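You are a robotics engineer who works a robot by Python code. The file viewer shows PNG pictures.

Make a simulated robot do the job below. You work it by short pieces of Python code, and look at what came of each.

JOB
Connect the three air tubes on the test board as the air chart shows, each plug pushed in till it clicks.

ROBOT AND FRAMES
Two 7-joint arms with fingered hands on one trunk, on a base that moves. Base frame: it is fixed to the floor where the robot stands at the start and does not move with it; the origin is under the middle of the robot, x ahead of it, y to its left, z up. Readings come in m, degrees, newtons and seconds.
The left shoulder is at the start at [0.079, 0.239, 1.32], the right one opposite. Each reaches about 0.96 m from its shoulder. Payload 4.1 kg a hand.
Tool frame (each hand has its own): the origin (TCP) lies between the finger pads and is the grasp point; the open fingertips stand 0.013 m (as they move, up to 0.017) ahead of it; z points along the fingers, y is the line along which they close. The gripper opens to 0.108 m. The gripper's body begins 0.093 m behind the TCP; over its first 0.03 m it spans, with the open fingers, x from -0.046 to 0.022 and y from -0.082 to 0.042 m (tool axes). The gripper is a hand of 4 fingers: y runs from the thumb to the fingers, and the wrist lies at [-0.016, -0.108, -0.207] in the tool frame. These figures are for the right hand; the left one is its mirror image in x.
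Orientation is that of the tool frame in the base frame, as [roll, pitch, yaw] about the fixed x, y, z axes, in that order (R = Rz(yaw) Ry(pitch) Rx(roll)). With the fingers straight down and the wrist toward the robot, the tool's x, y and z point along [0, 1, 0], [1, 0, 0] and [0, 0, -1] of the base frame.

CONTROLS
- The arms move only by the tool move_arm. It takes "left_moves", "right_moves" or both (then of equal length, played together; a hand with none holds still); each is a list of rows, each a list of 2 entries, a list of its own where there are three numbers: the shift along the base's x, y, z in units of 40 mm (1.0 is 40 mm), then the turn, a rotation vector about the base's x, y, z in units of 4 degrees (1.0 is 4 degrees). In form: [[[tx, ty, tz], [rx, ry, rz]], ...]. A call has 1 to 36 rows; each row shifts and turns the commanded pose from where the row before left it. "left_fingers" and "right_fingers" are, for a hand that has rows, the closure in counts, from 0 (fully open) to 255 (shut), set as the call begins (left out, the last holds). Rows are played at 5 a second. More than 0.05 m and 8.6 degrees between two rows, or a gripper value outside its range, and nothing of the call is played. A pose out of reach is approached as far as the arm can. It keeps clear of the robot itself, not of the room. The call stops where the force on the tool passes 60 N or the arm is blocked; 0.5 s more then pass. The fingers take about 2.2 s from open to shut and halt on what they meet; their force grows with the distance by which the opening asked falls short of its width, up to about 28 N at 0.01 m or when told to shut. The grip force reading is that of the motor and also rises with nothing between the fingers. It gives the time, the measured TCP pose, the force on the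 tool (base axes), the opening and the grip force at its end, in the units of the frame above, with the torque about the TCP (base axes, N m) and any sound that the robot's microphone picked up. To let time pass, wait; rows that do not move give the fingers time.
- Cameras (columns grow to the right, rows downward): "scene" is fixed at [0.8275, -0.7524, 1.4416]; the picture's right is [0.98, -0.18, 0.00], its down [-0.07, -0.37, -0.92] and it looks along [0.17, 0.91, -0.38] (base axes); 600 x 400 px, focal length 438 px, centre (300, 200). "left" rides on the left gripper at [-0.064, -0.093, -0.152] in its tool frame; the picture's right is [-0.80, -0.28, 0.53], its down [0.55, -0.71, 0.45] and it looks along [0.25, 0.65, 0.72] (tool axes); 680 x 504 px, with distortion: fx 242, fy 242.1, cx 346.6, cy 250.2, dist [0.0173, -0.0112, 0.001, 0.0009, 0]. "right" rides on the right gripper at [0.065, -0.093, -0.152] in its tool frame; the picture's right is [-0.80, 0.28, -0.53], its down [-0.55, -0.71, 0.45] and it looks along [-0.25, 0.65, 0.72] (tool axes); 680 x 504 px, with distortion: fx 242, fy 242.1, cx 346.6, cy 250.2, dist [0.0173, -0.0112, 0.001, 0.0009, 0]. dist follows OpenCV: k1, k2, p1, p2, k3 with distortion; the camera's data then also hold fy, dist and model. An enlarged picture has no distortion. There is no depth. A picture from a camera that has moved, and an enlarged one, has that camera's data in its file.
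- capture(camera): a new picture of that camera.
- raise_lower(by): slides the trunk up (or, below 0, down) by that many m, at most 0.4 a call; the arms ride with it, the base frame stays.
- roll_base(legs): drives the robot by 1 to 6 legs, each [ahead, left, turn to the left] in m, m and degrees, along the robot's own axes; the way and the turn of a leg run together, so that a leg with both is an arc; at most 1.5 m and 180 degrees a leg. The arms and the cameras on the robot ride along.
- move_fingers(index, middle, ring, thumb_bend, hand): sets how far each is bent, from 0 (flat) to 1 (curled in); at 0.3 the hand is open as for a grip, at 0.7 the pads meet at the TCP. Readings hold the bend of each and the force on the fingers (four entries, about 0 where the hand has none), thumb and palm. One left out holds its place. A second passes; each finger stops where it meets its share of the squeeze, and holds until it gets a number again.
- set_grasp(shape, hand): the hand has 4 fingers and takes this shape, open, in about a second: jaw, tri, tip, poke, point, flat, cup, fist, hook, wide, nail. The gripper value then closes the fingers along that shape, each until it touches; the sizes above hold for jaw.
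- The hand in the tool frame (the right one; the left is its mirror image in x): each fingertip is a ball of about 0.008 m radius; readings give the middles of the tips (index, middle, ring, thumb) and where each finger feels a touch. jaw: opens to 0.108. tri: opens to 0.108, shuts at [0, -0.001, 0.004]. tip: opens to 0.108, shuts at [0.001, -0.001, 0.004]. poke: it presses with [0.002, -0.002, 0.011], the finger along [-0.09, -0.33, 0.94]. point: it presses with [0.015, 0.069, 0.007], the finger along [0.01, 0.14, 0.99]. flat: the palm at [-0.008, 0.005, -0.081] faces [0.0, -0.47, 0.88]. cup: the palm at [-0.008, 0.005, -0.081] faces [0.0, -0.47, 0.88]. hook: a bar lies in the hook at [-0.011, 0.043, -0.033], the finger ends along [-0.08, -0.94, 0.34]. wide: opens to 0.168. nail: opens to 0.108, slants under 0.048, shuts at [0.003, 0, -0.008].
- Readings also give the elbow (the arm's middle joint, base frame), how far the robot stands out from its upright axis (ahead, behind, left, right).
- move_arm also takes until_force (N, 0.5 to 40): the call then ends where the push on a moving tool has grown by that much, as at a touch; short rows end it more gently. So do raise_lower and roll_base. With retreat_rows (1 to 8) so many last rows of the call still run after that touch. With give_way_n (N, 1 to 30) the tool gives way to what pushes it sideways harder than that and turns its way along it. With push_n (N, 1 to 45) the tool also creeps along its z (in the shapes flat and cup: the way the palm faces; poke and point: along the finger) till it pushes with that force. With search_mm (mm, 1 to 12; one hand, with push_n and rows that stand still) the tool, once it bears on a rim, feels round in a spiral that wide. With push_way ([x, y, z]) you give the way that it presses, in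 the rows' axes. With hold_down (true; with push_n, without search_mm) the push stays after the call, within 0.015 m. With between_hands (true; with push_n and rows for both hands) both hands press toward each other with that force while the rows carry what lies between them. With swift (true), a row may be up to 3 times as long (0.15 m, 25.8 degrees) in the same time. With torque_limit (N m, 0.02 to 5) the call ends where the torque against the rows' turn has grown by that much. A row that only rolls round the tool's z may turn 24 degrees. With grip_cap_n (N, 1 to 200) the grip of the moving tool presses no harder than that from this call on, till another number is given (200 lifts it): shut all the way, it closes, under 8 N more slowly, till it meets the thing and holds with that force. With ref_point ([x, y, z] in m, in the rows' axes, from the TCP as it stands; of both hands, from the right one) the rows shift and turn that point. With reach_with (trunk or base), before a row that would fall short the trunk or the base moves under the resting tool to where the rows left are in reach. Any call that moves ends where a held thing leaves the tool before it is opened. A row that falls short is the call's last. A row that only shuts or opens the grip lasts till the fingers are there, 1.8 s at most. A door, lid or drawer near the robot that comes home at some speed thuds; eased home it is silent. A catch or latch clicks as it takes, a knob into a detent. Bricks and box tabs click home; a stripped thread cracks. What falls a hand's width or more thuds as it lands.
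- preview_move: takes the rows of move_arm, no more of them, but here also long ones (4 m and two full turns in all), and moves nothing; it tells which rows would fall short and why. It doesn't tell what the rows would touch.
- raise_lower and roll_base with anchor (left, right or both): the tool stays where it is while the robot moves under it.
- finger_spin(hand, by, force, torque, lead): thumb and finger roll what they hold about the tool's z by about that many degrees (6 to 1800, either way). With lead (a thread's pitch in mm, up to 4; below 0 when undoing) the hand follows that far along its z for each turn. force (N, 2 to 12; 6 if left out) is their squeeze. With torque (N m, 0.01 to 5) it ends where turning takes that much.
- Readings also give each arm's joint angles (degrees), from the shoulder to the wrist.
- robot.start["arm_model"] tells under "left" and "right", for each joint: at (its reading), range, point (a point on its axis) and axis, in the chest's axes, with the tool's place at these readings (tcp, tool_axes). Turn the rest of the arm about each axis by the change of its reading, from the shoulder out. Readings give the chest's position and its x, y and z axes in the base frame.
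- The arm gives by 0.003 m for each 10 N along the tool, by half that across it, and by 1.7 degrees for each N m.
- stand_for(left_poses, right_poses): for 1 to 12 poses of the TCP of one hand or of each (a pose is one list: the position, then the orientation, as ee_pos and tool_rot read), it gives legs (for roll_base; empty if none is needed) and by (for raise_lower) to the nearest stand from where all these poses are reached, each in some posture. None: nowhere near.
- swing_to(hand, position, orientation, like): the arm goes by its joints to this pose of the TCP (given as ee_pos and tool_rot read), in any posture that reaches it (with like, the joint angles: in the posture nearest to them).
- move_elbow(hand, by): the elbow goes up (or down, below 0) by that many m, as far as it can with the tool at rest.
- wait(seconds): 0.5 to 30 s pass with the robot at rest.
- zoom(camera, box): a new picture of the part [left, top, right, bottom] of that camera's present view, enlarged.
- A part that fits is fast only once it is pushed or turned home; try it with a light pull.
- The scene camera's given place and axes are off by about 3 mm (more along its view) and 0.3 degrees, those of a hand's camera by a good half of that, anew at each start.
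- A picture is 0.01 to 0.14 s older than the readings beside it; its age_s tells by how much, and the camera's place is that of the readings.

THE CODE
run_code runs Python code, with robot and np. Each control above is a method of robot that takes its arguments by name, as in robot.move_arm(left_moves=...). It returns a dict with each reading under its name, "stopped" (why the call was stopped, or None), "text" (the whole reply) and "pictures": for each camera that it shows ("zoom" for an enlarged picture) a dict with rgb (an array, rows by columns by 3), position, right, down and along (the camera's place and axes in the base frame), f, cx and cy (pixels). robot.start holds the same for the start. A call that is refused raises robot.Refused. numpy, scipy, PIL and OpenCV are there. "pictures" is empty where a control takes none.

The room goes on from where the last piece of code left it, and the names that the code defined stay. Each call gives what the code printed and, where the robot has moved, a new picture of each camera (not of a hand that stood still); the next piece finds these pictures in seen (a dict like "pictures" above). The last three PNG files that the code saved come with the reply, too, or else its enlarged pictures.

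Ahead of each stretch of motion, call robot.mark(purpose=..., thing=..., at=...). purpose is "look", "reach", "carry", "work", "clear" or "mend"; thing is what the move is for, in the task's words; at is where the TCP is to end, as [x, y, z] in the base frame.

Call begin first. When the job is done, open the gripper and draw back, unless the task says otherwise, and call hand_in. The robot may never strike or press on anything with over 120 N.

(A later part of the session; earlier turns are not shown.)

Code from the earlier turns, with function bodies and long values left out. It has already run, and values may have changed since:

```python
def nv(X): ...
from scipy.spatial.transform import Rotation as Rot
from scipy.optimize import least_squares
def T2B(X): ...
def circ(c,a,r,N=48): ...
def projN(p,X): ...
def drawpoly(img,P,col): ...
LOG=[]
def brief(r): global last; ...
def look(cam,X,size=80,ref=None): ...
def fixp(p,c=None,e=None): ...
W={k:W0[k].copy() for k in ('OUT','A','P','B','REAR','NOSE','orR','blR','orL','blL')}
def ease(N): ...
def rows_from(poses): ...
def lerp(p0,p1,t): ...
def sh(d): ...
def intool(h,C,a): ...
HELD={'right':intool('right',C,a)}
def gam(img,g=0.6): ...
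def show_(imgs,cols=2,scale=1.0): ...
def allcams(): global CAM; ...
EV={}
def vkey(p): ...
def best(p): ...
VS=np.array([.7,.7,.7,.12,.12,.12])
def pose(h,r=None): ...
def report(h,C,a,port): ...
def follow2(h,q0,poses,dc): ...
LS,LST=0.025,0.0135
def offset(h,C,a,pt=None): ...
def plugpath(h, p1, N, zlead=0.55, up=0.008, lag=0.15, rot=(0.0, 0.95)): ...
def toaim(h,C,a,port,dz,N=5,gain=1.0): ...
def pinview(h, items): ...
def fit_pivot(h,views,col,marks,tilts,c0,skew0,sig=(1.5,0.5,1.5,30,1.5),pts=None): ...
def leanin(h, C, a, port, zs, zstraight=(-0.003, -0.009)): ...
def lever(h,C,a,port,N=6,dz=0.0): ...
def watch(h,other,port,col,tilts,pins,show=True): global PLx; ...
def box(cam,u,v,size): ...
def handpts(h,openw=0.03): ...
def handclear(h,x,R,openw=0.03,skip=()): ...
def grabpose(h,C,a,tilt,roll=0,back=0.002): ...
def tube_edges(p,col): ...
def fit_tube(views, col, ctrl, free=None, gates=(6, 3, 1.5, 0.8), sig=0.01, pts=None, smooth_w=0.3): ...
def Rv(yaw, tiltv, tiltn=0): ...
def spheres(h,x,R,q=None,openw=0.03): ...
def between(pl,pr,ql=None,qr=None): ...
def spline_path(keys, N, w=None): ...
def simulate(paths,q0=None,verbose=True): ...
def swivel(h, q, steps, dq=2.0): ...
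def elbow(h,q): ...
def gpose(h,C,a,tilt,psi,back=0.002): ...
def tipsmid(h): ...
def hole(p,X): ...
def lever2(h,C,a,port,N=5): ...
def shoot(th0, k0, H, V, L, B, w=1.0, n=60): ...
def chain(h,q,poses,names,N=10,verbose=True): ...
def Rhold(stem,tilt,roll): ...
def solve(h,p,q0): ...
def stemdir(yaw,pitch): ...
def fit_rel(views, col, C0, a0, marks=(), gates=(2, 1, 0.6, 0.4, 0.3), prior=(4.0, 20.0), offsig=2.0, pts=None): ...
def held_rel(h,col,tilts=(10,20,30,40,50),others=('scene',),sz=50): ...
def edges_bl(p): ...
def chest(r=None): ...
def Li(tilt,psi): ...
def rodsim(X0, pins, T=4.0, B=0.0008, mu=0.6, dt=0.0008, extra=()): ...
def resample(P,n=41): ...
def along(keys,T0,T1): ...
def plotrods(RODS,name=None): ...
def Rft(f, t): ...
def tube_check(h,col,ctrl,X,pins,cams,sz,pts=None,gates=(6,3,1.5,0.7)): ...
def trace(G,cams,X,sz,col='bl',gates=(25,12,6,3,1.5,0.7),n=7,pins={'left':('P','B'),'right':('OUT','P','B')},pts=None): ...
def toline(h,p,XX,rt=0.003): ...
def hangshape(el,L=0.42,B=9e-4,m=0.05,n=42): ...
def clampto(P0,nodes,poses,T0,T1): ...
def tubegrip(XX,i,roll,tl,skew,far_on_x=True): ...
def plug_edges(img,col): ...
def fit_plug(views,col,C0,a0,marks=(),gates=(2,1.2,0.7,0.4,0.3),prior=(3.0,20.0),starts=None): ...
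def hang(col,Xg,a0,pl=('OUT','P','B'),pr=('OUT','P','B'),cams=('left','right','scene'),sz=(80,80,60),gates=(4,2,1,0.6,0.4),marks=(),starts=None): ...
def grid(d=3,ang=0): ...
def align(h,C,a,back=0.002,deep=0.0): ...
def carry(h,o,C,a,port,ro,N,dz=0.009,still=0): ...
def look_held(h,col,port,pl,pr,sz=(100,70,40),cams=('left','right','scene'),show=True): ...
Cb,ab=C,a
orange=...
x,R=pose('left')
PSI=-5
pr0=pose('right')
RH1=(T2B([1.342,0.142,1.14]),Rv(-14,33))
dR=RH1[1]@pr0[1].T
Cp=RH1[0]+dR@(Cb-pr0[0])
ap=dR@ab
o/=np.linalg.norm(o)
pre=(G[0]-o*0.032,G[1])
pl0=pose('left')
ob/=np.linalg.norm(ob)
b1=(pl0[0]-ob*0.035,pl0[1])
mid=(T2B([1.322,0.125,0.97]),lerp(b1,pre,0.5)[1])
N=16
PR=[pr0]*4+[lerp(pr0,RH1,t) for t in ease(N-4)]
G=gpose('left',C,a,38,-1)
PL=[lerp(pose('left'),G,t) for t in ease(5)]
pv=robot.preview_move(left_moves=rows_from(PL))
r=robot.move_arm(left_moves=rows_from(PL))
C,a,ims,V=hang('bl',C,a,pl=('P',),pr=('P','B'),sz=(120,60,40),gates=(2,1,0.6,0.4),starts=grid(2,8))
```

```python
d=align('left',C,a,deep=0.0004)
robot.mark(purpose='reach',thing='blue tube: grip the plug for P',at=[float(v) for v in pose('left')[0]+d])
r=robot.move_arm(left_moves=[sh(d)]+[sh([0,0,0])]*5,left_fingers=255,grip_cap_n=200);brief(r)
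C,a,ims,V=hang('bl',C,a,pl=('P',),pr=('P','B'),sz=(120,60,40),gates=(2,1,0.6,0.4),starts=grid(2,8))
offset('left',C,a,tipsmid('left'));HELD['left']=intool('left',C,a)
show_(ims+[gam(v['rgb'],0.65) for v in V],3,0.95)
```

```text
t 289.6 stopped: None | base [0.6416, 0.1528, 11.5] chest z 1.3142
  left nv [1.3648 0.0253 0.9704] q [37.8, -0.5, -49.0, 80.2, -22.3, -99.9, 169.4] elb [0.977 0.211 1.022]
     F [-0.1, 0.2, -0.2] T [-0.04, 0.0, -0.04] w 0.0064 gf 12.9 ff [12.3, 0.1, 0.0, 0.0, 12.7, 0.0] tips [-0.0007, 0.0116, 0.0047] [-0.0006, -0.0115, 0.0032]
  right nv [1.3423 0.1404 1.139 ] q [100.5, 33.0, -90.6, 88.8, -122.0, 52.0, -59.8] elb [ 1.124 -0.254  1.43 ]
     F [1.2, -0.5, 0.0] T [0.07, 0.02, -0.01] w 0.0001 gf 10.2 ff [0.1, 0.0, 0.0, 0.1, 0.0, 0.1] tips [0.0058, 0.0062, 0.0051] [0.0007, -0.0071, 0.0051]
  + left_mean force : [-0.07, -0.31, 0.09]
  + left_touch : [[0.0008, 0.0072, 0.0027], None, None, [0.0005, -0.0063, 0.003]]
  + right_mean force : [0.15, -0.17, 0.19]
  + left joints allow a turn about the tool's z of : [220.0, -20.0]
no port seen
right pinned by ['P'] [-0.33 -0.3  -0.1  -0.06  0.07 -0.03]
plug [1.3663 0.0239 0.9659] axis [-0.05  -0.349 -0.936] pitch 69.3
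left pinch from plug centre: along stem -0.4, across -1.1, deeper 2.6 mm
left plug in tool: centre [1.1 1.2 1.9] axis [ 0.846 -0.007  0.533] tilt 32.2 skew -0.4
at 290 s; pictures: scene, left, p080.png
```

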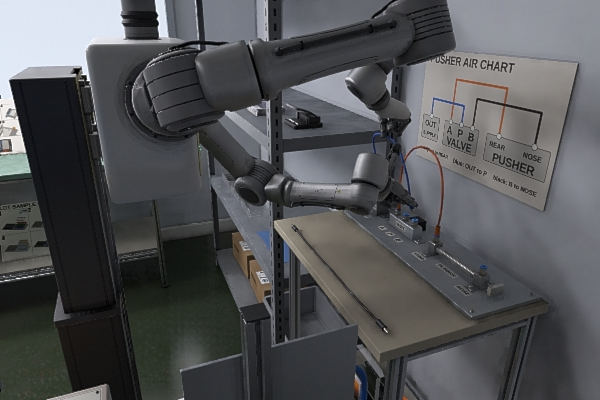

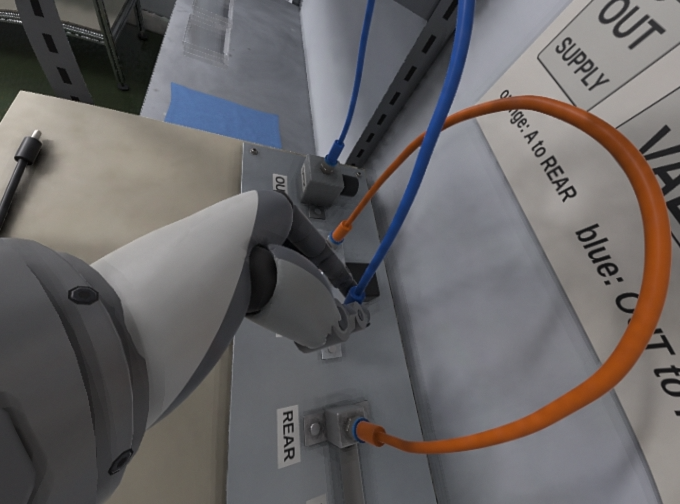

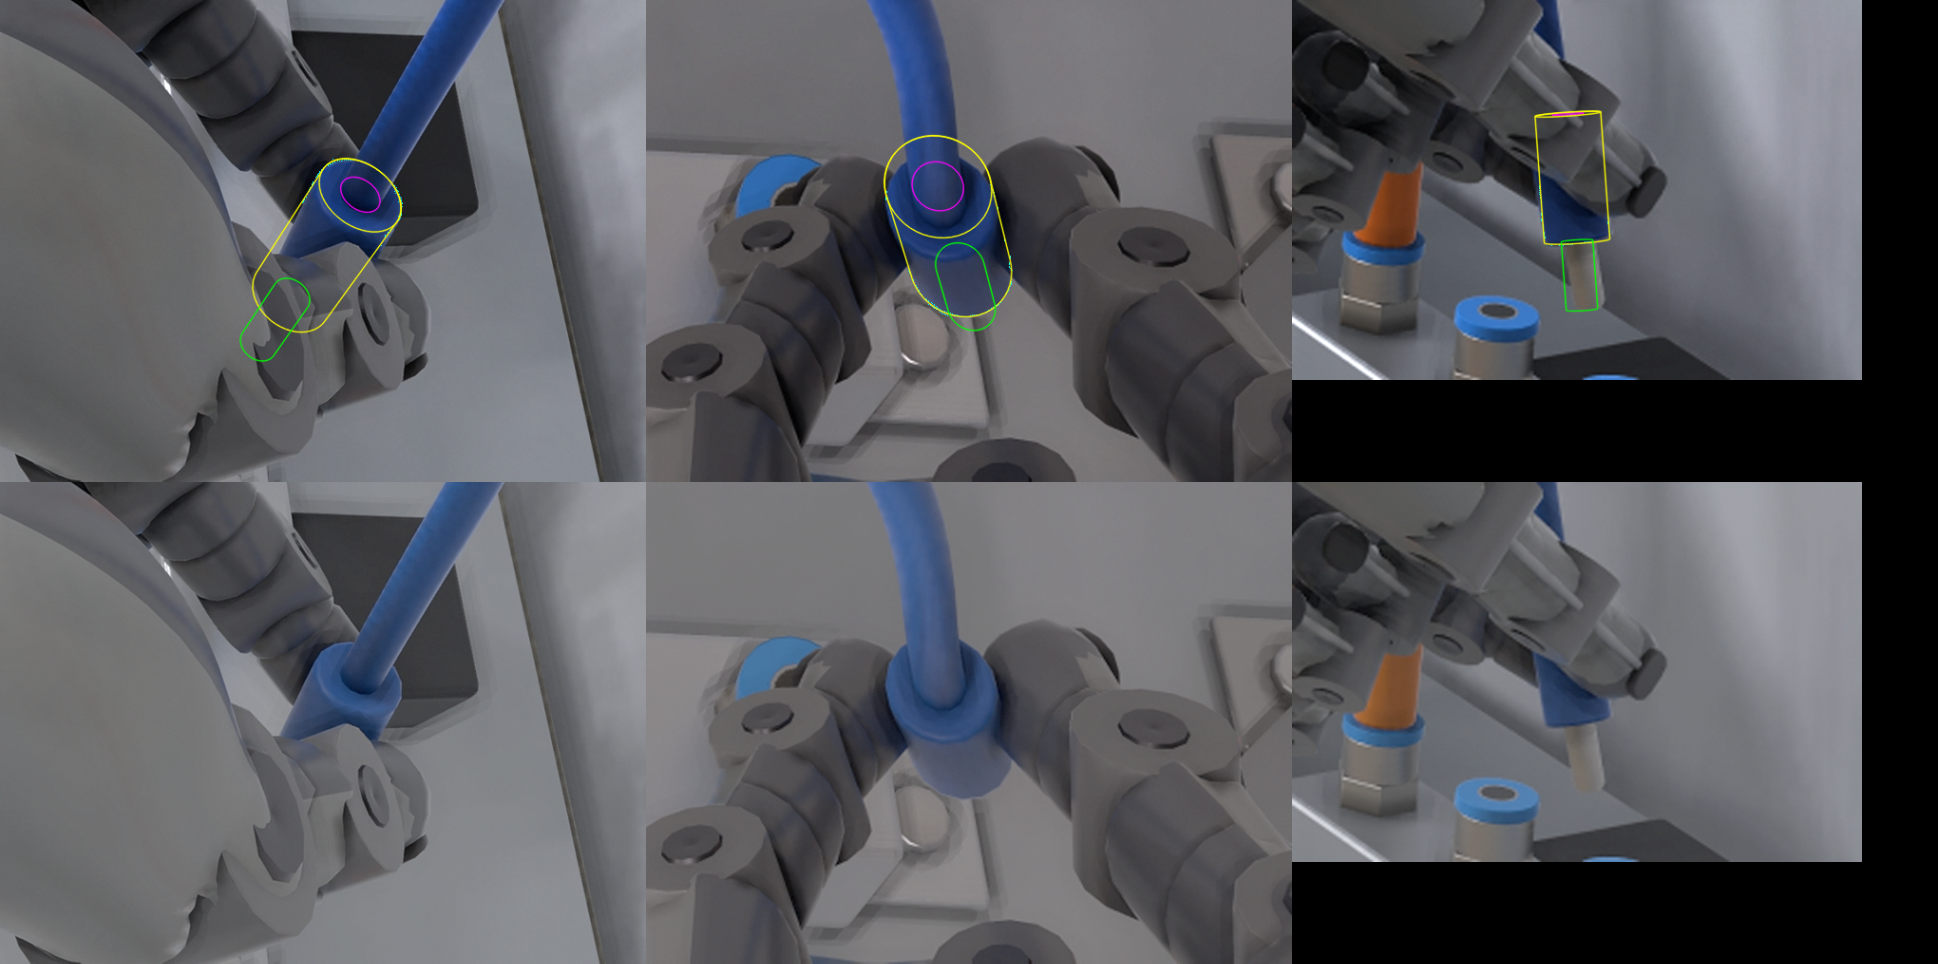

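```python
for l in LOG:
    for h in ('left','right'):
        if l[h+'_grip_force']>5 and max(l[h+'_finger forces'])>3:
            print(l['t'],h,l[h+'_gripper_width'],l[h+'_grip_force'],l[h+'_finger forces'][0],l[h+'_finger forces'][4],l[h+'_fingertips'][0],l[h+'_fingertips'][3],l[h+'_wrist_force'],l.get('sound',''))
s=0.95
C,a,ims=fit_plug(V,'bl',C,a,marks=[(2,LS/2+LST,(1590-1292)/s,(790-482)/s,1.5),(1,-LS/2,(940-646)/s,(686-482)/s,3)],gates=(1,0.6,0.4),prior=(6,40))
print(nv(C),nv(a));offset('left',C,a,tipsmid('left'));HELD['left']=intool('left',C,a)
show_(ims,3,0.95)
```

```text
30.0 left 0.0068 14.1 13.6 13.3 [-0.0017, 0.0113, 0.0039] [-0.0006, -0.0127, 0.0027] [-0.5, 0.1, 3.9] 
30.0 right 0.0096 14.1 13.8 13.3 [0.0016, 0.0102, 0.0038] [0.001, -0.0116, 0.0027] [0.3, -0.6, 5.3] 
31.7 left 0.0054 6.4 5.7 6.0 [-0.0017, 0.0113, 0.0039] [-0.0008, -0.0122, 0.0029] [-0.1, 0.3, -0.3] 
31.7 right 0.0078 6.6 5.2 5.4 [0.0016, 0.0102, 0.0038] [0.0003, -0.013, 0.004] [0.2, -1.0, -0.5] 
33.5 left 0.0054 6.3 5.8 6.0 [-0.0017, 0.0113, 0.0039] [-0.0008, -0.0122, 0.0029] [-0.4, 1.1, 0.8] 
33.5 right 0.0078 5.8 5.2 5.4 [0.0016, 0.0102, 0.0038] [0.0003, -0.013, 0.004] [0.2, -1.0, -1.0] 
36.7 left 0.0062 6.5 6.0 6.0 [-0.0017, 0.0113, 0.0039] [-0.0008, -0.0122, 0.0029] [0.3, 0.3, -1.3] 
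40.8 left 0.0058 6.2 6.2 5.8 [-0.0017, 0.0113, 0.0039] [-0.0008, -0.0122, 0.0029] [0.0, 0.3, -0.3] 
44.5 left 0.0055 6.1 6.3 6.0 [-0.0017, 0.0113, 0.0039] [-0.0014, -0.0117, 0.0031] [0.6, 0.1, 0.3] 
76.0 left 0.0098 6.4 4.5 6.4 [-0.0024, 0.0107, -0.0083] [-0.0006, -0.0129, -0.01] [-1.3, 0.0, 3.4] 
78.7 left 0.0059 12.9 10.3 10.5 [-0.003, 0.0109, -0.0065] [-0.0011, -0.012, -0.0086] [0.8, 0.7, -0.2] 
81.4 left 0.006 12.7 10.9 11.1 [-0.003, 0.0109, -0.0065] [-0.0027, -0.0123, -0.0094] [0.6, 0.5, -1.0] 
83.3 left 0.0064 12.7 10.9 10.8 [-0.0021, 0.0097, -0.0066] [-0.0027, -0.0123, -0.0094] [0.4, 0.9, 0.3] 
84.8 left 0.0064 12.3 10.7 10.8 [-0.0021, 0.0097, -0.0066] [-0.0027, -0.0123, -0.0094] [0.3, 0.5, 0.4] 
86.7 left 0.0064 12.7 10.8 10.8 [-0.0021, 0.0097, -0.0066] [-0.0027, -0.0123, -0.0094] [-0.1, 0.3, -0.1] 
88.4 left 0.0064 12.0 10.7 10.8 [-0.0021, 0.0097, -0.0066] [-0.0027, -0.0123, -0.0094] [0.6, 0.6, -0.3] 
88.4 right 0.01 8.8 9.1 6.9 [0.0025, 0.0116, -0.0071] [0.0016, -0.0124, -0.0087] [0.3, -0.1, 2.8] 
89.7 left 0.0064 12.3 10.7 10.7 [-0.0021, 0.0097, -0.0066] [-0.0027, -0.0123, -0.0094] [0.2, 0.2, 0.1] 
91.4 left 0.0064 12.8 10.5 10.7 [-0.0021, 0.0097, -0.0066] [-0.0027, -0.0123, -0.0094] [0.1, 0.2, 0.3] 
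91.4 right 0.0071 12.9 9.9 10.0 [0.0028, 0.0108, -0.0082] [0.0016, -0.0124, -0.0087] [-0.7, 0.3, -0.1] 
95.5 left 0.0063 12.6 9.6 9.8 [-0.0021, 0.0097, -0.0066] [-0.0014, -0.0119, -0.0099] [1.2, 0.5, -0.9] 
95.5 right 0.0069 12.9 9.2 9.7 [0.0028, 0.0108, -0.0082] [0.0024, -0.0109, -0.0091] [0.0, 0.3, -0.8] 
100.9 left 0.0048 12.7 9.6 9.6 [-0.0021, 0.0097, -0.0066] [-0.0016, -0.0111, -0.0093] [-0.2, -0.1, 0.2] 
100.9 right 0.0073 12.7 9.4 9.2 [0.0028, 0.0108, -0.0082] [0.0024, -0.0109, -0.0091] [0.2, 0.3, -0.9] 
118.3 right 0.0063 28.0 31.0 27.7 [0.0007, 0.0108, 0.0038] [0.0014, -0.0111, 0.0025] [-0.6, 0.2, 3.7] 
120.2 right 0.0081 12.6 11.7 11.7 [0.0007, 0.0108, 0.0038] [0.0002, -0.0116, 0.0038] [-0.5, -0.2, 0.0] 
125.3 right 0.0081 12.6 11.6 11.6 [0.0007, 0.0108, 0.0038] [0.0002, -0.0116, 0.0038] [-0.6, -0.4, 0.2] 
133.8 right 0.0074 11.9 12.1 12.1 [0.0007, 0.0108, 0.0038] [-0.0001, -0.0129, 0.0029] [-0.3, -1.1, -1.1] 
135.7 right 0.0083 12.8 12.3 12.3 [0.0007, 0.0108, 0.0038] [-0.0005, -0.0119, 0.0032] [0.0, 0.5, -0.4] 
138.6 right 0.0072 20.0 18.2 19.0 [0.0007, 0.0108, 0.0038] [0.0011, -0.0126, 0.0035] [-0.2, -0.4, 1.2] 
140.5 right 0.0074 13.0 10.1 11.2 [0.0019, 0.01, 0.0045] [0.0016, -0.0097, 0.0018] [-1.0, 0.4, -0.3] 
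143.0 right 0.0059 27.2 25.3 27.6 [0.0017, 0.009, 0.0043] [0.0012, -0.0088, 0.0019] [-2.5, 3.6, 3.4] 
145.5 right 0.0058 27.8 25.9 28.7 [0.0017, 0.009, 0.0043] [0.0012, -0.0088, 0.0019] [-3.4, 3.0, 11.5] 
147.6 right 0.0059 28.1 27.4 30.4 [0.0017, 0.01, 0.0038] [0.0012, -0.0088, 0.0019] [-3.3, 2.1, 19.8] 
147.6 right 0.0059 28.1 27.4 30.4 [0.0017, 0.01, 0.0038] [0.0012, -0.0088, 0.0019] [-3.3, 2.1, 19.8] 
148.1 right 0.0059 28.3 27.5 30.3 [0.0017, 0.01, 0.0038] [0.0012, -0.0088, 0.0019] [-4.0, 1.4, 20.7] 
149.6 right 0.0059 27.5 26.3 29.2 [0.0025, 0.0093, 0.0038] [0.0012, -0.0088, 0.0019] [-2.3, 2.8, 11.0] 
151.5 right 0.0058 27.9 23.4 25.0 [0.0025, 0.0093, 0.0038] [0.0004, -0.0102, 0.0018] [-2.1, 4.4, -6.6] 
172.1 left 0.0063 28.6 26.8 26.7 [-0.001, 0.0099, 0.0039] [-0.0005, -0.0118, 0.0029] [0.4, -0.1, -0.5] 
176.2 left 0.0054 28.0 27.0 26.7 [-0.001, 0.0099, 0.0039] [-0.0005, -0.0118, 0.0029] [-0.5, -0.5, -0.4] 
183.2 left 0.006 28.4 27.3 28.4 [-0.001, 0.0099, 0.0039] [-0.0005, -0.0118, 0.0029] [-1.3, -1.0, 1.8] 
184.7 left 0.006 28.3 28.1 28.2 [-0.001, 0.0099, 0.0039] [-0.0005, -0.0118, 0.0029] [-2.0, -0.2, 3.6] 
187.2 left 0.0066 27.9 30.5 29.5 [-0.0019, 0.0097, 0.0039] [-0.0011, -0.0108, 0.0023] [-1.7, 0.7, 18.9] 
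189.3 left 0.0059 27.9 25.4 26.3 [-0.0002, 0.0101, 0.0044] [0.0006, -0.0117, 0.0032] [-2.5, -0.3, -0.1] 
190.6 left 0.0059 27.8 24.3 25.3 [-0.0002, 0.0101, 0.0044] [0.0006, -0.0117, 0.0032] [-1.9, -0.7, -6.3] 
203.2 right 0.0049 27.9 25.3 25.3 [0.002, 0.0104, 0.0038] [0.0006, -0.0112, 0.003] [0.6, -0.8, 5.5] 
205.7 right 0.0064 12.9 10.8 10.9 [0.0009, 0.01, 0.0047] [-0.0008, -0.0118, 0.0026] [-0.1, 0.0, -0.3] 
209.8 right 0.0057 12.8 15.4 15.7 [0.0007, 0.009, 0.004] [0.0004, -0.0137, 0.0032] [0.1, 0.2, 0.0] 
217.6 right 0.0078 12.4 11.2 10.6 [0.0007, 0.009, 0.004] [-0.0003, -0.0129, 0.002] [-1.4, 0.2, -0.5] 
270.5 left 0.0077 27.5 26.2 26.0 [-0.0013, 0.0088, 0.0035] [-0.0001, -0.0128, 0.0016] [-0.7, -0.6, 0.7] 
272.5 left 0.0077 28.1 25.9 26.6 [-0.0013, 0.0088, 0.0035] [-0.0001, -0.0128, 0.0016] [-0.3, -0.3, 0.5] 
276.3 left 0.0077 27.9 29.1 30.3 [-0.0021, 0.0103, 0.0039] [-0.0006, -0.0114, 0.0016] [0.8, -2.0, 17.2] 
278.6 left 0.0076 27.9 24.2 26.9 [-0.0026, 0.0095, 0.0041] [0.0002, -0.0132, 0.0013] [-0.8, -2.1, -8.1] 
289.6 left 0.0064 12.9 12.3 12.7 [-0.0007, 0.0116, 0.0047] [-0.0006, -0.0115, 0.0032] [-0.1, 0.2, -0.2] 
[1.3652 0.024  0.9662] [ 0.0486 -0.3567 -0.9329]
left pinch from plug centre: along stem 0.2, across -1.2, deeper 3.7 mm
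left plug in tool: centre [1.5 1.2 0.9] axis [ 0.79  -0.015  0.613] tilt 37.8 skew -0.9
at 290 s; pictures: p081.png
```

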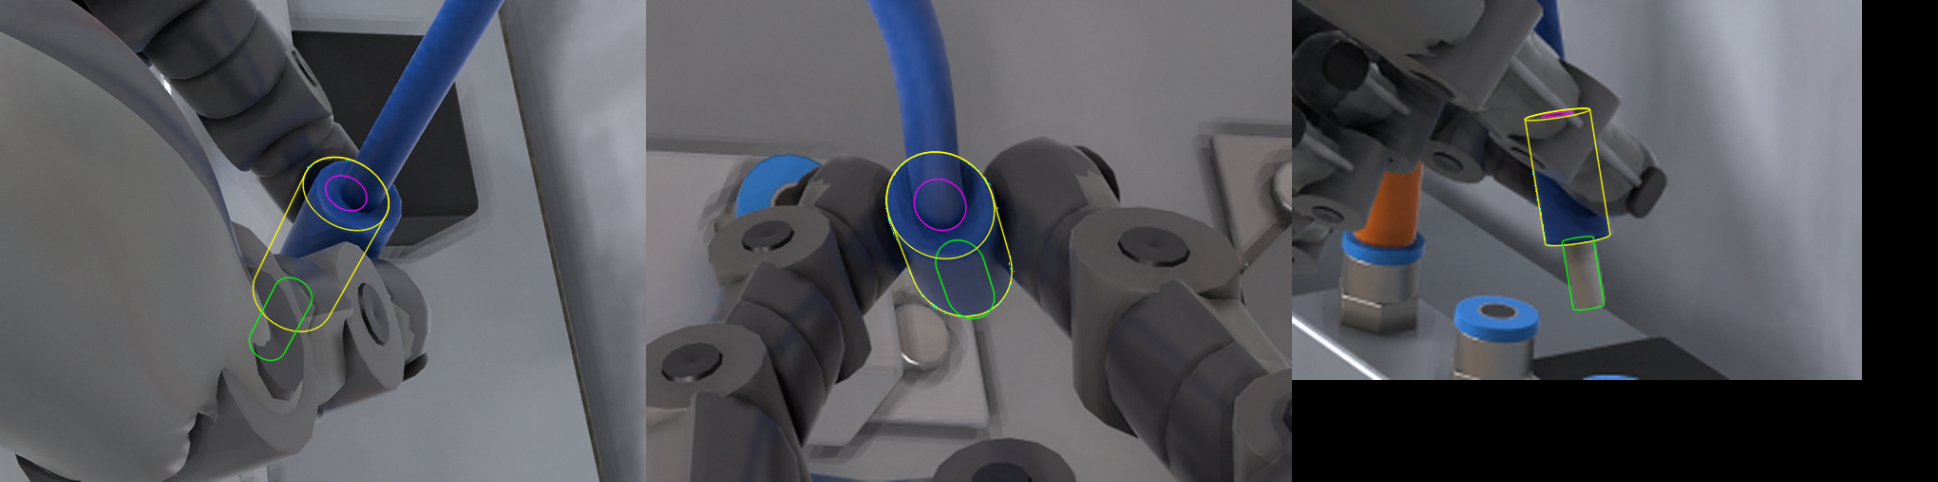

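```python
x,R=pose('left');HELD['left']=(np.array([0.0014,0.0004,0.002]),np.array([0.79,-0.012,0.613])/np.linalg.norm([0.79,-0.012,0.613]))
C=x+R@HELD['left'][0];a=R@HELD['left'][1]
RH2=(T2B([1.348,0.146,1.122]),Rv(-14,33))
paths,tA=carry('left','right',C,a,'P',RH2,9)
# a small extra twist about the plug so that the index clears the plug in A
Cs=[p[0]+p[1]@HELD['left'][0] for p in paths['left']];tw=ease(9)
sg=np.sign(Rot.from_matrix(Li(38,-5)@Li(38,-1).T).as_rotvec()[2])
PL=[]
for p,c,t in zip(paths['left'],Cs,tw):
    Rn=Rot.from_euler('z',sg*4*t,degrees=True).as_matrix()@p[1];PL.append((c-Rn@HELD['left'][0],Rn))
PR=paths['right']
print(np.round([nv(p[0]+p[1]@(HELD['left'][0]+HELD['left'][1]*(LS/2+LST))) for p in PL],4))
qs=simulate({'left':PL,'right':PR})
pv=robot.preview_move(left_moves=rows_from(PL),right_moves=rows_from(PR));print(pv['text'][:100])
if 'every row is in reach' in pv['text']:
    robot.mark(purpose='carry',thing='blue tube: plug to port P',at=[float(v) for v in PL[-1][0]])
    r=robot.move_arm(left_moves=rows_from(PL),right_moves=rows_from(PR));brief(r)
    C,a=look_held('left','bl','P',('B',),('B',),sz=(100,60,40))
```

```text
chord [0.211, 0.202, 0.191, 0.188, 0.191]
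[[1.3675 0.0139 0.9416]
 [1.3691 0.0185 0.9425]
 [1.3718 0.0259 0.9433]
 [1.375  0.0351 0.9436]
 [1.3784 0.0448 0.9425]
 [1.3815 0.0539 0.9397]
 [1.3839 0.0615 0.9354]
 [1.3855 0.0673 0.9306]
 [1.3864 0.0701 0.9263]
 [1.3864 0.0701 0.9234]]
left end q [  43.    0.  -54.   66.  -24. -105.  164.] arm (0.062, 'rpost') hand (0.025, 'ports', 12) max dq 2.5
right end q [  99.   31.  -91.   87. -123.   51.  -60.] arm (0.203, 'wall') hand (0.108, 'wall', 6) max dq 0.3
between ((0.062, 53, 46), 1)
every row is in reach
left fingertips at the last pose, as now bent (base frame): [[1.344, 0.352, 0.
t 291.9 stopped: None | base [0.6416, 0.1528, 11.5] chest z 1.3147
  left nv [1.3843 0.0707 0.9535] q [43.1, 0.2, -54.0, 66.4, -24.7, -105.3, 164.3] elb [1.006 0.206 1.041]
     F [-0.1, -0.2, -0.9] T [0.03, 0.0, 0.02] w 0.0083 gf 12.8 ff [11.3, 0.0, 0.1, 0.0, 12.0, 0.1] tips [-0.0025, 0.0107, 0.0039] [-0.0001, -0.0112, 0.0031]
  right nv [1.35   0.1462 1.1218] q [98.8, 31.3, -90.9, 86.8, -124.0, 50.8, -59.1] elb [ 1.128 -0.248  1.412]
     F [0.1, 0.3, 0.7] T [0.0, 0.0, 0.0] w 0.0001 gf 10.3 ff [0.1, 0.0, 0.0, 0.0, 0.0, 0.0] tips [0.0058, 0.0062, 0.0051] [0.0007, -0.0071, 0.0051]
  + left_touch : [[-0.0006, 0.0066, 0.0026], None, None, [-0.0006, -0.0057, 0.0017]]
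  + left joints allow a turn about the tool's z of : [220.0, -20.0]
  + right joints allow a turn about the tool's z of : [130.0, -180.0]
left pinned by ['B'] [ 0.32 -0.5  -0.08 -0.05 -0.03 -0.03]
no port seen
plug [1.3843 0.0703 0.9511] axis [-0.032 -0.02  -0.999] pitch 87.8
left plug in tool: centre [ 1.3 -0.1  2.5] axis [ 0.811 -0.024  0.584] tilt 35.8 skew -1.4
left tip - port (n,v,z mm) [-3.  -0.4 10.7] axis [-0.032 -0.02  -0.999] lean deg 2.2
left pinch from plug centre: along stem -1.5, across -0.2, deeper 2.3 mm
at 292 s; pictures: scene, right, left, p082.png
```

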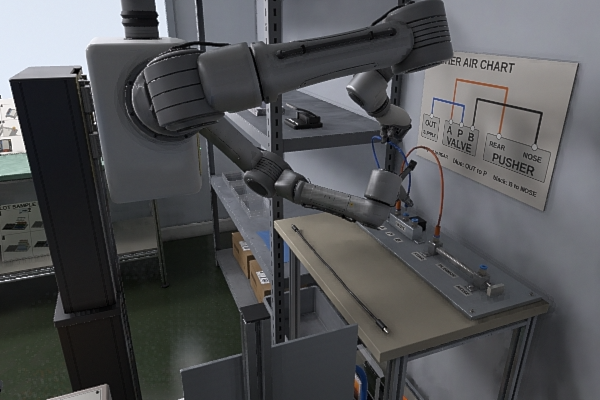

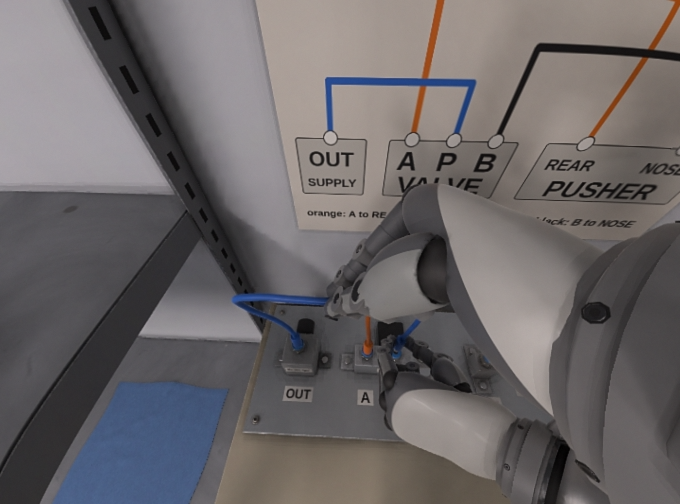

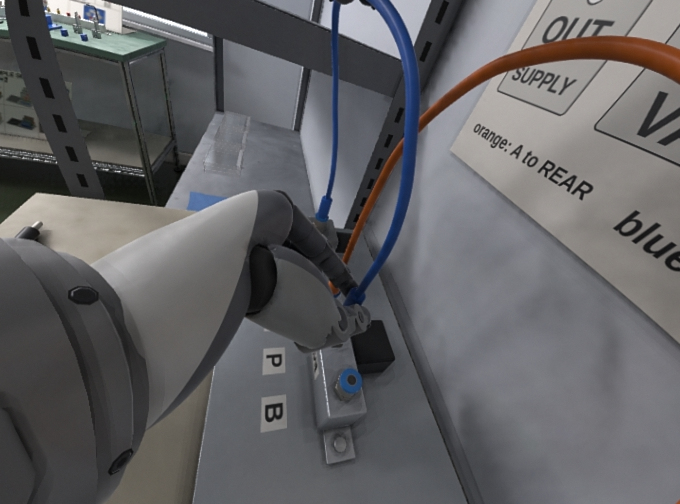

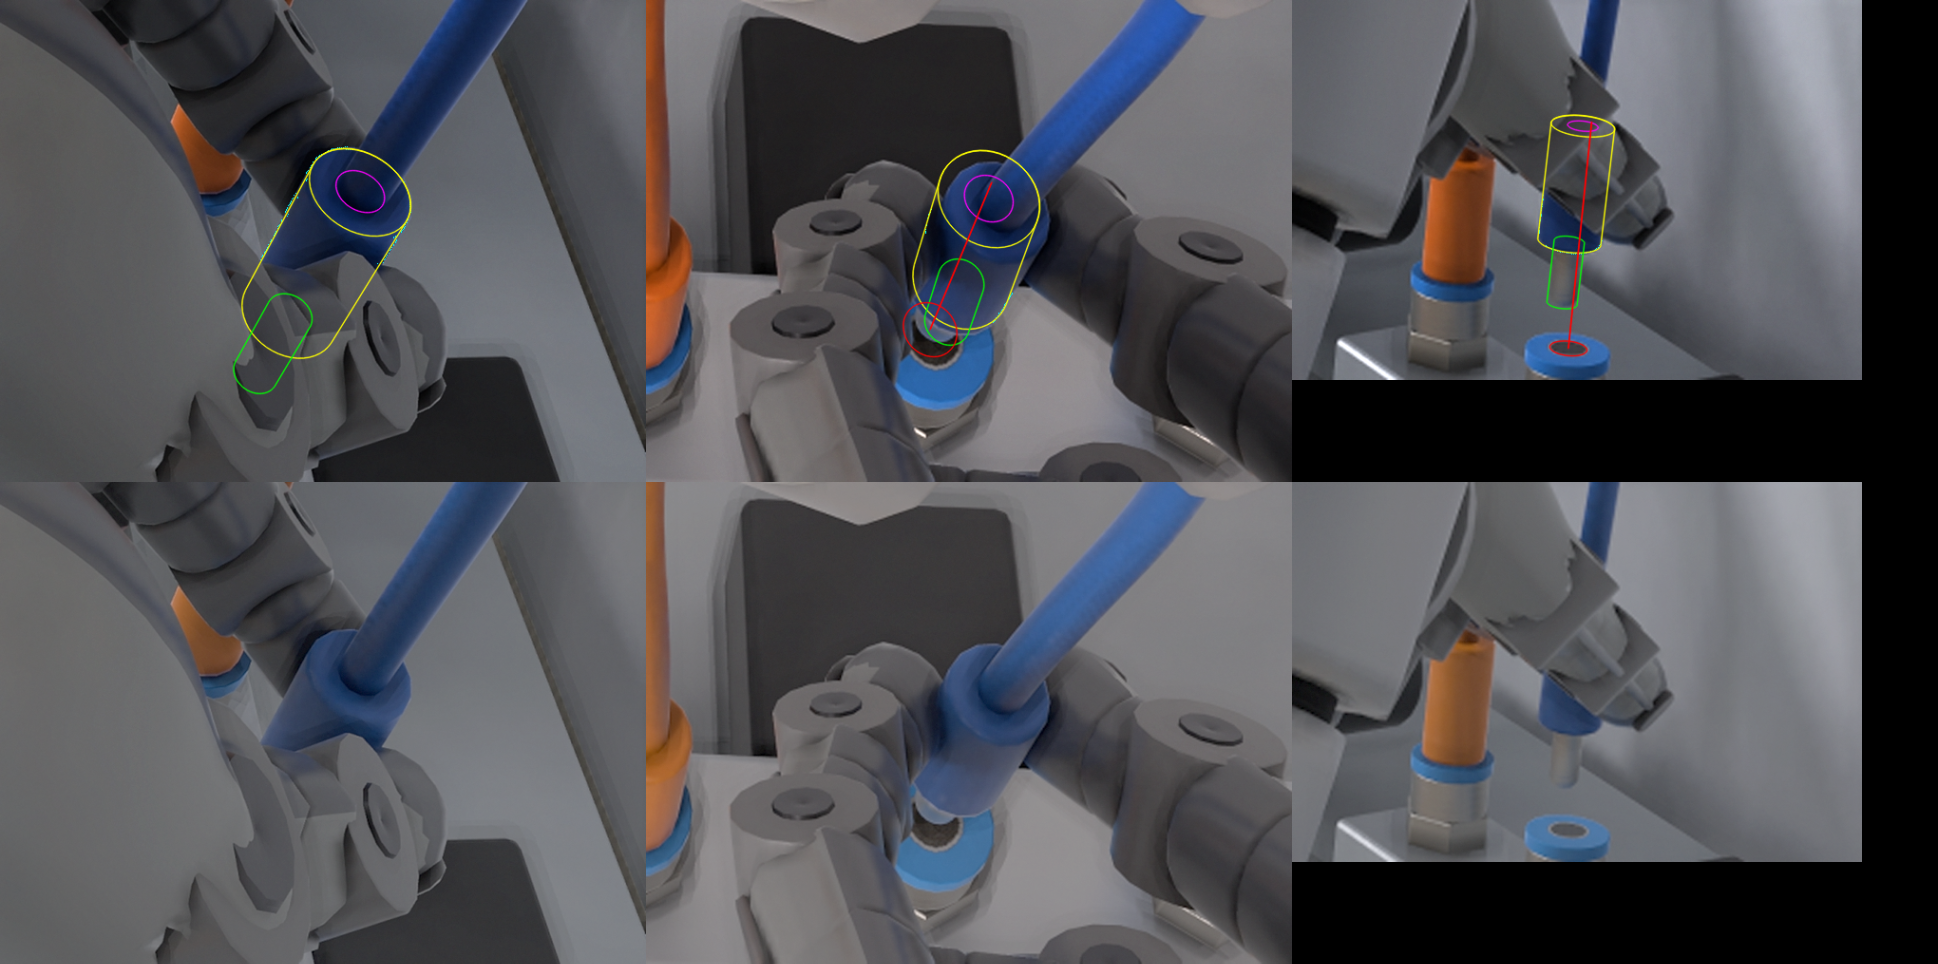

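```python
def pinmanual(p,items):
    # p: raw zoom; items: (point, u, v)
    f=lambda e:np.r_[np.concatenate([(projN(fixp(p,None,e),X[None])[0]-[u,v])/2.0 for X,u,v in items]),e/VS]
    s_=least_squares(f,np.zeros(6));EV[vkey(p)]=s_.x;print('pinned',np.round(s_.x,2))
allcams();x,R=pose('left');Xg=C
zr=look('right',Xg,40);zs=look('scene',Xg,30);zl=look('left',Xg,100)
show_([gam(zr['rgb'],0.65),gam(zs['rgb'],0.65)],2,1.5)
```

```text
at 292 s; pictures: none, as the robot has not moved
```

```python
show_([gam(zr['rgb'],0.65),gam(zs['rgb'],0.65)],2,1.3)
```

```text
at 292 s; pictures: p084.png
```

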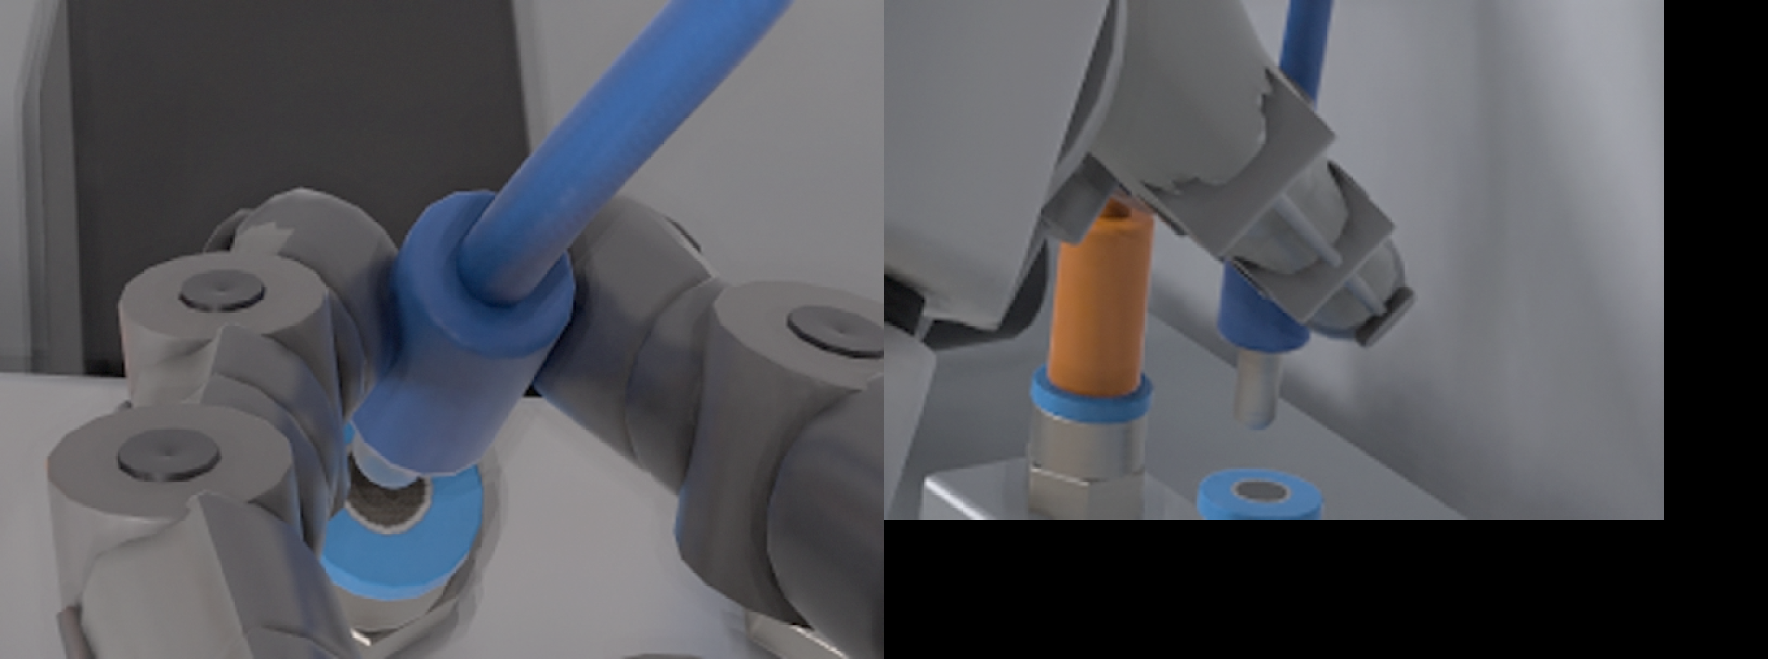

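```python
s=1.3
pinmanual(zr,[(W['P'],387/s,490/s)])
V=[best(zl),best(zr),best(zs)]
print('scene hole',projN(V[2],W['P'][None])[0]*s+[884,0])
C,a,ims=fit_plug(V,'bl',C,a,marks=[(2,LS/2+LST,(1256-884)/s,427/s,1.5),(1,-LS/2,488/s,272/s,3),(1,LS/2+LST-0.002,391/s,452/s,4)],gates=(1,0.6,0.4),prior=(6,40))
report('left',C,a,'P');offset('left',C,a,tipsmid('left'));HELD['left']=intool('left',C,a)
for im,v in zip(ims,V): drawpoly(im,projN(v,np.array([W['P'],W['P']+[0,0,0.05]]))-0.5,(255,0,0));drawpoly(im,projN(v,circ(W['P'],[0,0,1],0.0037))-0.5,(255,0,0))
show_(ims,3,0.95)
```

```text
pinned [ 0.62  0.4   0.2   0.07 -0.13  0.04]
scene hole [1261.4301  491.23  ]
left tip - port (n,v,z mm) [-1.2  1.6 10.6] axis [ 0.013  0.034 -0.999] lean deg 2.1
left pinch from plug centre: along stem -1.5, across -0.6, deeper 1.8 mm
left plug in tool: centre [1.  0.4 3. ] axis [0.781 0.027 0.624] tilt 38.6 skew 1.5
at 292 s; pictures: p085.png
```

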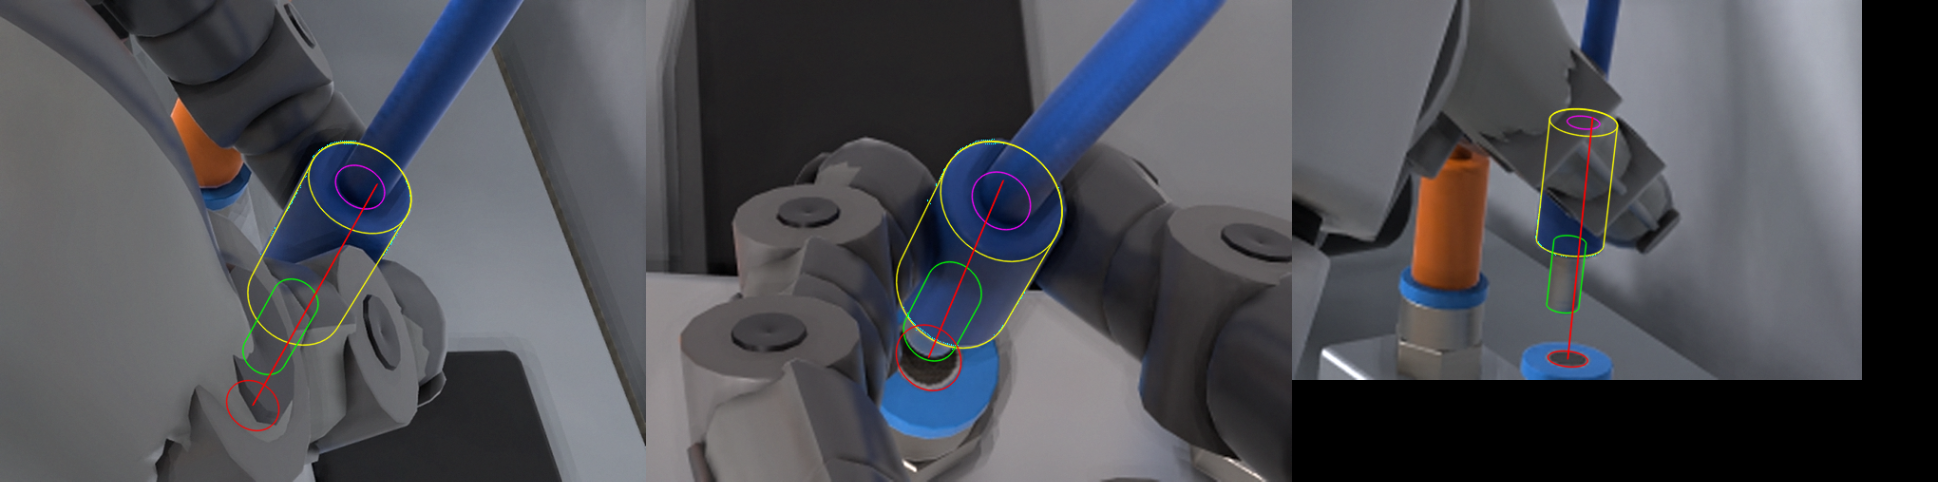

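```python
x,R=pose('left')
d=T2B([0.0013,-0.0012,0])
robot.mark(purpose='work',thing='blue tube: push the plug into P',at=[float(v) for v in x+d-[0,0,0.024]])
rows=[sh(d+[0,0,-0.003]),sh([0,0,-0.004])]+[sh([0,0,-0.0025])]*6
r=robot.move_arm(left_moves=rows,until_force=3);brief(r)
allcams();zs=look('scene',W['P']+[0,0,0.02],36);zr=look('right',W['P']+[0,0,0.02],50)
show_([gam(zr['rgb'],0.65),gam(zs['rgb'],0.65)],2,1.1)
```

```text
t 294.0 stopped: stopped in row 7 (left hand): the force on the tool changed by as much as was asked; the commanded pose now lies on the row's line, as far along as the tool got | base [0.6416, 0.1528, 11.5] chest z 1.3151
  left nv [1.3848 0.0699 0.9401] q [42.8, -0.5, -54.2, 63.8, -25.0, -103.5, 165.6] elb [1.    0.2   1.037]
     F [-0.2, 0.7, -0.4] T [0.03, -0.02, -0.02] w 0.0083 gf 18.0 ff [17.4, 0.0, 0.0, 0.0, 15.5, 0.0] tips [-0.0005, 0.0105, 0.0038] [-0.0005, -0.0114, 0.0031]
  right nv [1.3501 0.1465 1.1217] q [98.8, 31.3, -90.9, 86.8, -124.0, 50.8, -59.1] elb [ 1.128 -0.248  1.412]
     F [0.5, -0.1, 0.2] T [0.01, 0.03, -0.01] w 0.0001 gf 10.1 ff [0.0, 0.0, 0.1, 0.0, 0.0, 0.0] tips [0.0058, 0.0062, 0.0051] [0.0007, -0.0071, 0.0051]
  + left_touch : [[-0.0005, 0.0063, 0.0035], None, None, [0.0005, -0.006, 0.0023]]
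  + left joints allow a turn about the tool's z of : [220.0, -20.0]
  + stopped in row 7 (left hand) : the force on the tool changed by as much as was asked; the commanded pose now lies on the row's line, as far along as the tool got
at 294 s; pictures: scene, left, p086.png
```

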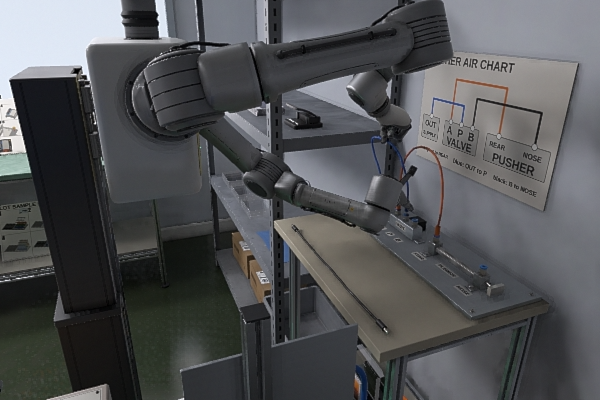

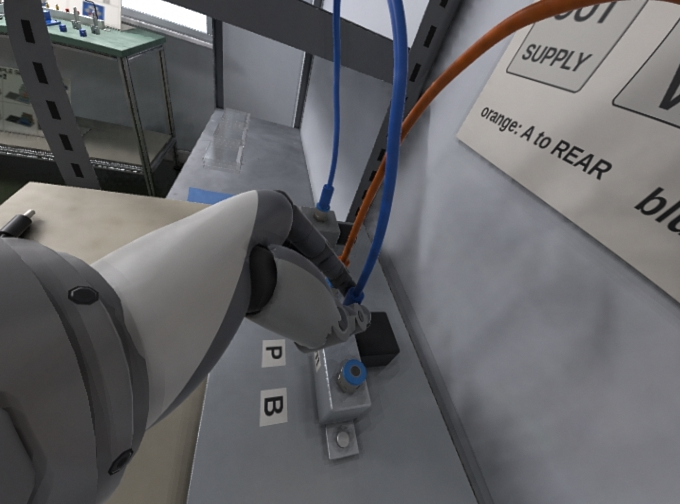

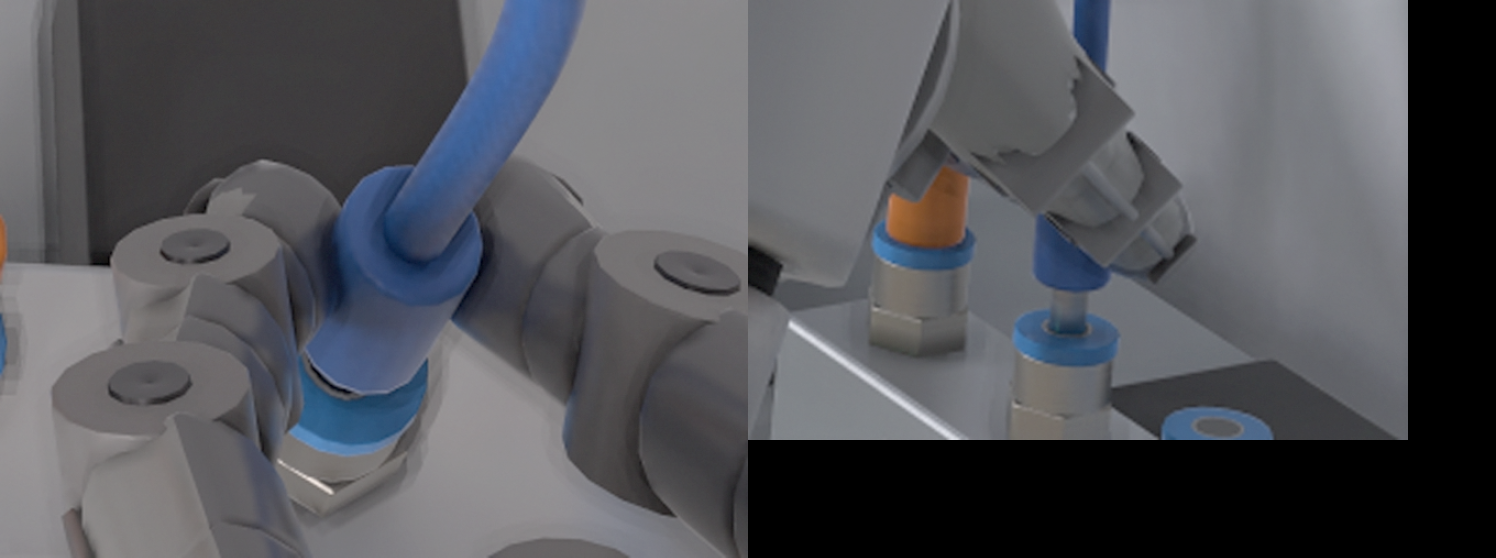

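```python
r=robot.move_arm(left_moves=[sh([0,0,0])]*4,push_n=4,push_way=[0,0,-1]);brief(r)
if r['left_grip_force']>20:
    r=robot.move_arm(left_moves=[sh([0,0,0])]*10,push_n=20,push_way=[0,0,-1]);brief(r)
allcams();zs=look('scene',W['P']+[0,0,0.012],36);zr=look('right',W['P']+[0,0,0.012],50)
show_([gam(zr['rgb'],0.65),gam(zs['rgb'],0.65)],2,1.1)
```

```text
t 295.3 stopped: None | base [0.6416, 0.1528, 11.5] chest z 1.3152
  left nv [1.3849 0.0703 0.9394] q [42.7, -0.5, -54.2, 63.6, -25.1, -103.3, 165.7] elb [0.998 0.2   1.041]
     F [1.0, 0.9, 3.3] T [0.02, -0.02, 0.0] w 0.008 gf 28.4 ff [26.9, 0.0, 0.0, 0.0, 25.3, 0.0] tips [-0.0005, 0.0105, 0.0038] [-0.0009, -0.0106, 0.0029]
  right nv [1.3498 0.1463 1.1218] q [98.8, 31.3, -90.9, 86.8, -124.0, 50.8, -59.1] elb [ 1.128 -0.248  1.412]
     F [0.4, 0.5, 0.4] T [0.01, 0.01, -0.01] w 0.0001 gf 9.7 ff [0.1, 0.0, 0.0, 0.0, 0.0, 0.0] tips [0.0058, 0.0062, 0.0051] [0.0007, -0.0071, 0.0051]
  + left_mean force : [0.11, 0.45, 2.53]
  + left_touch : [[-0.0004, 0.0071, 0.0036], None, None, [-0.0006, -0.0056, 0.0024]]
  + right_mean force : [-0.01, -0.44, -0.2]
  + left joints allow a turn about the tool's z of : [220.0, -20.0]
t 297.8 stopped: None | base [0.6416, 0.1528, 11.5] chest z 1.3147
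  left nv [1.3863 0.0706 0.9318] q [42.5, -0.9, -54.4, 61.9, -25.5, -101.9, 166.8] elb [0.996 0.202 1.038]
     F [4.7, 3.0, 19.3] T [0.04, -0.05, 0.03] w 0.0075 gf 27.5 ff [31.2, 0.1, 0.0, 0.1, 28.4, 0.0] tips [-0.0005, 0.0105, 0.0038] [-0.0009, -0.0099, 0.002]
  right nv [1.3481 0.1478 1.1224] q [98.7, 31.2, -91.0, 86.5, -123.9, 50.7, -59.3] elb [ 1.128 -0.248  1.412]
     F [-0.1, 0.1, -0.7] T [0.02, 0.01, 0.0] w 0.0001 gf 9.5 ff [0.0, 0.1, 0.1, 0.1, 0.0, 0.0] tips [0.0058, 0.0062, 0.0051] [0.0007, -0.0071, 0.0051]
  + left_mean force : [2.99, 2.17, 14.69]
  + left_touch : [[0.0002, 0.0072, 0.003], None, None, [0.0005, -0.0049, 0.0006]]
  + right_mean force : [0.07, -0.35, -0.08]
  + left joints allow a turn about the tool's z of : [220.0, -20.0]
at 298 s; pictures: scene, left, p087.png
```

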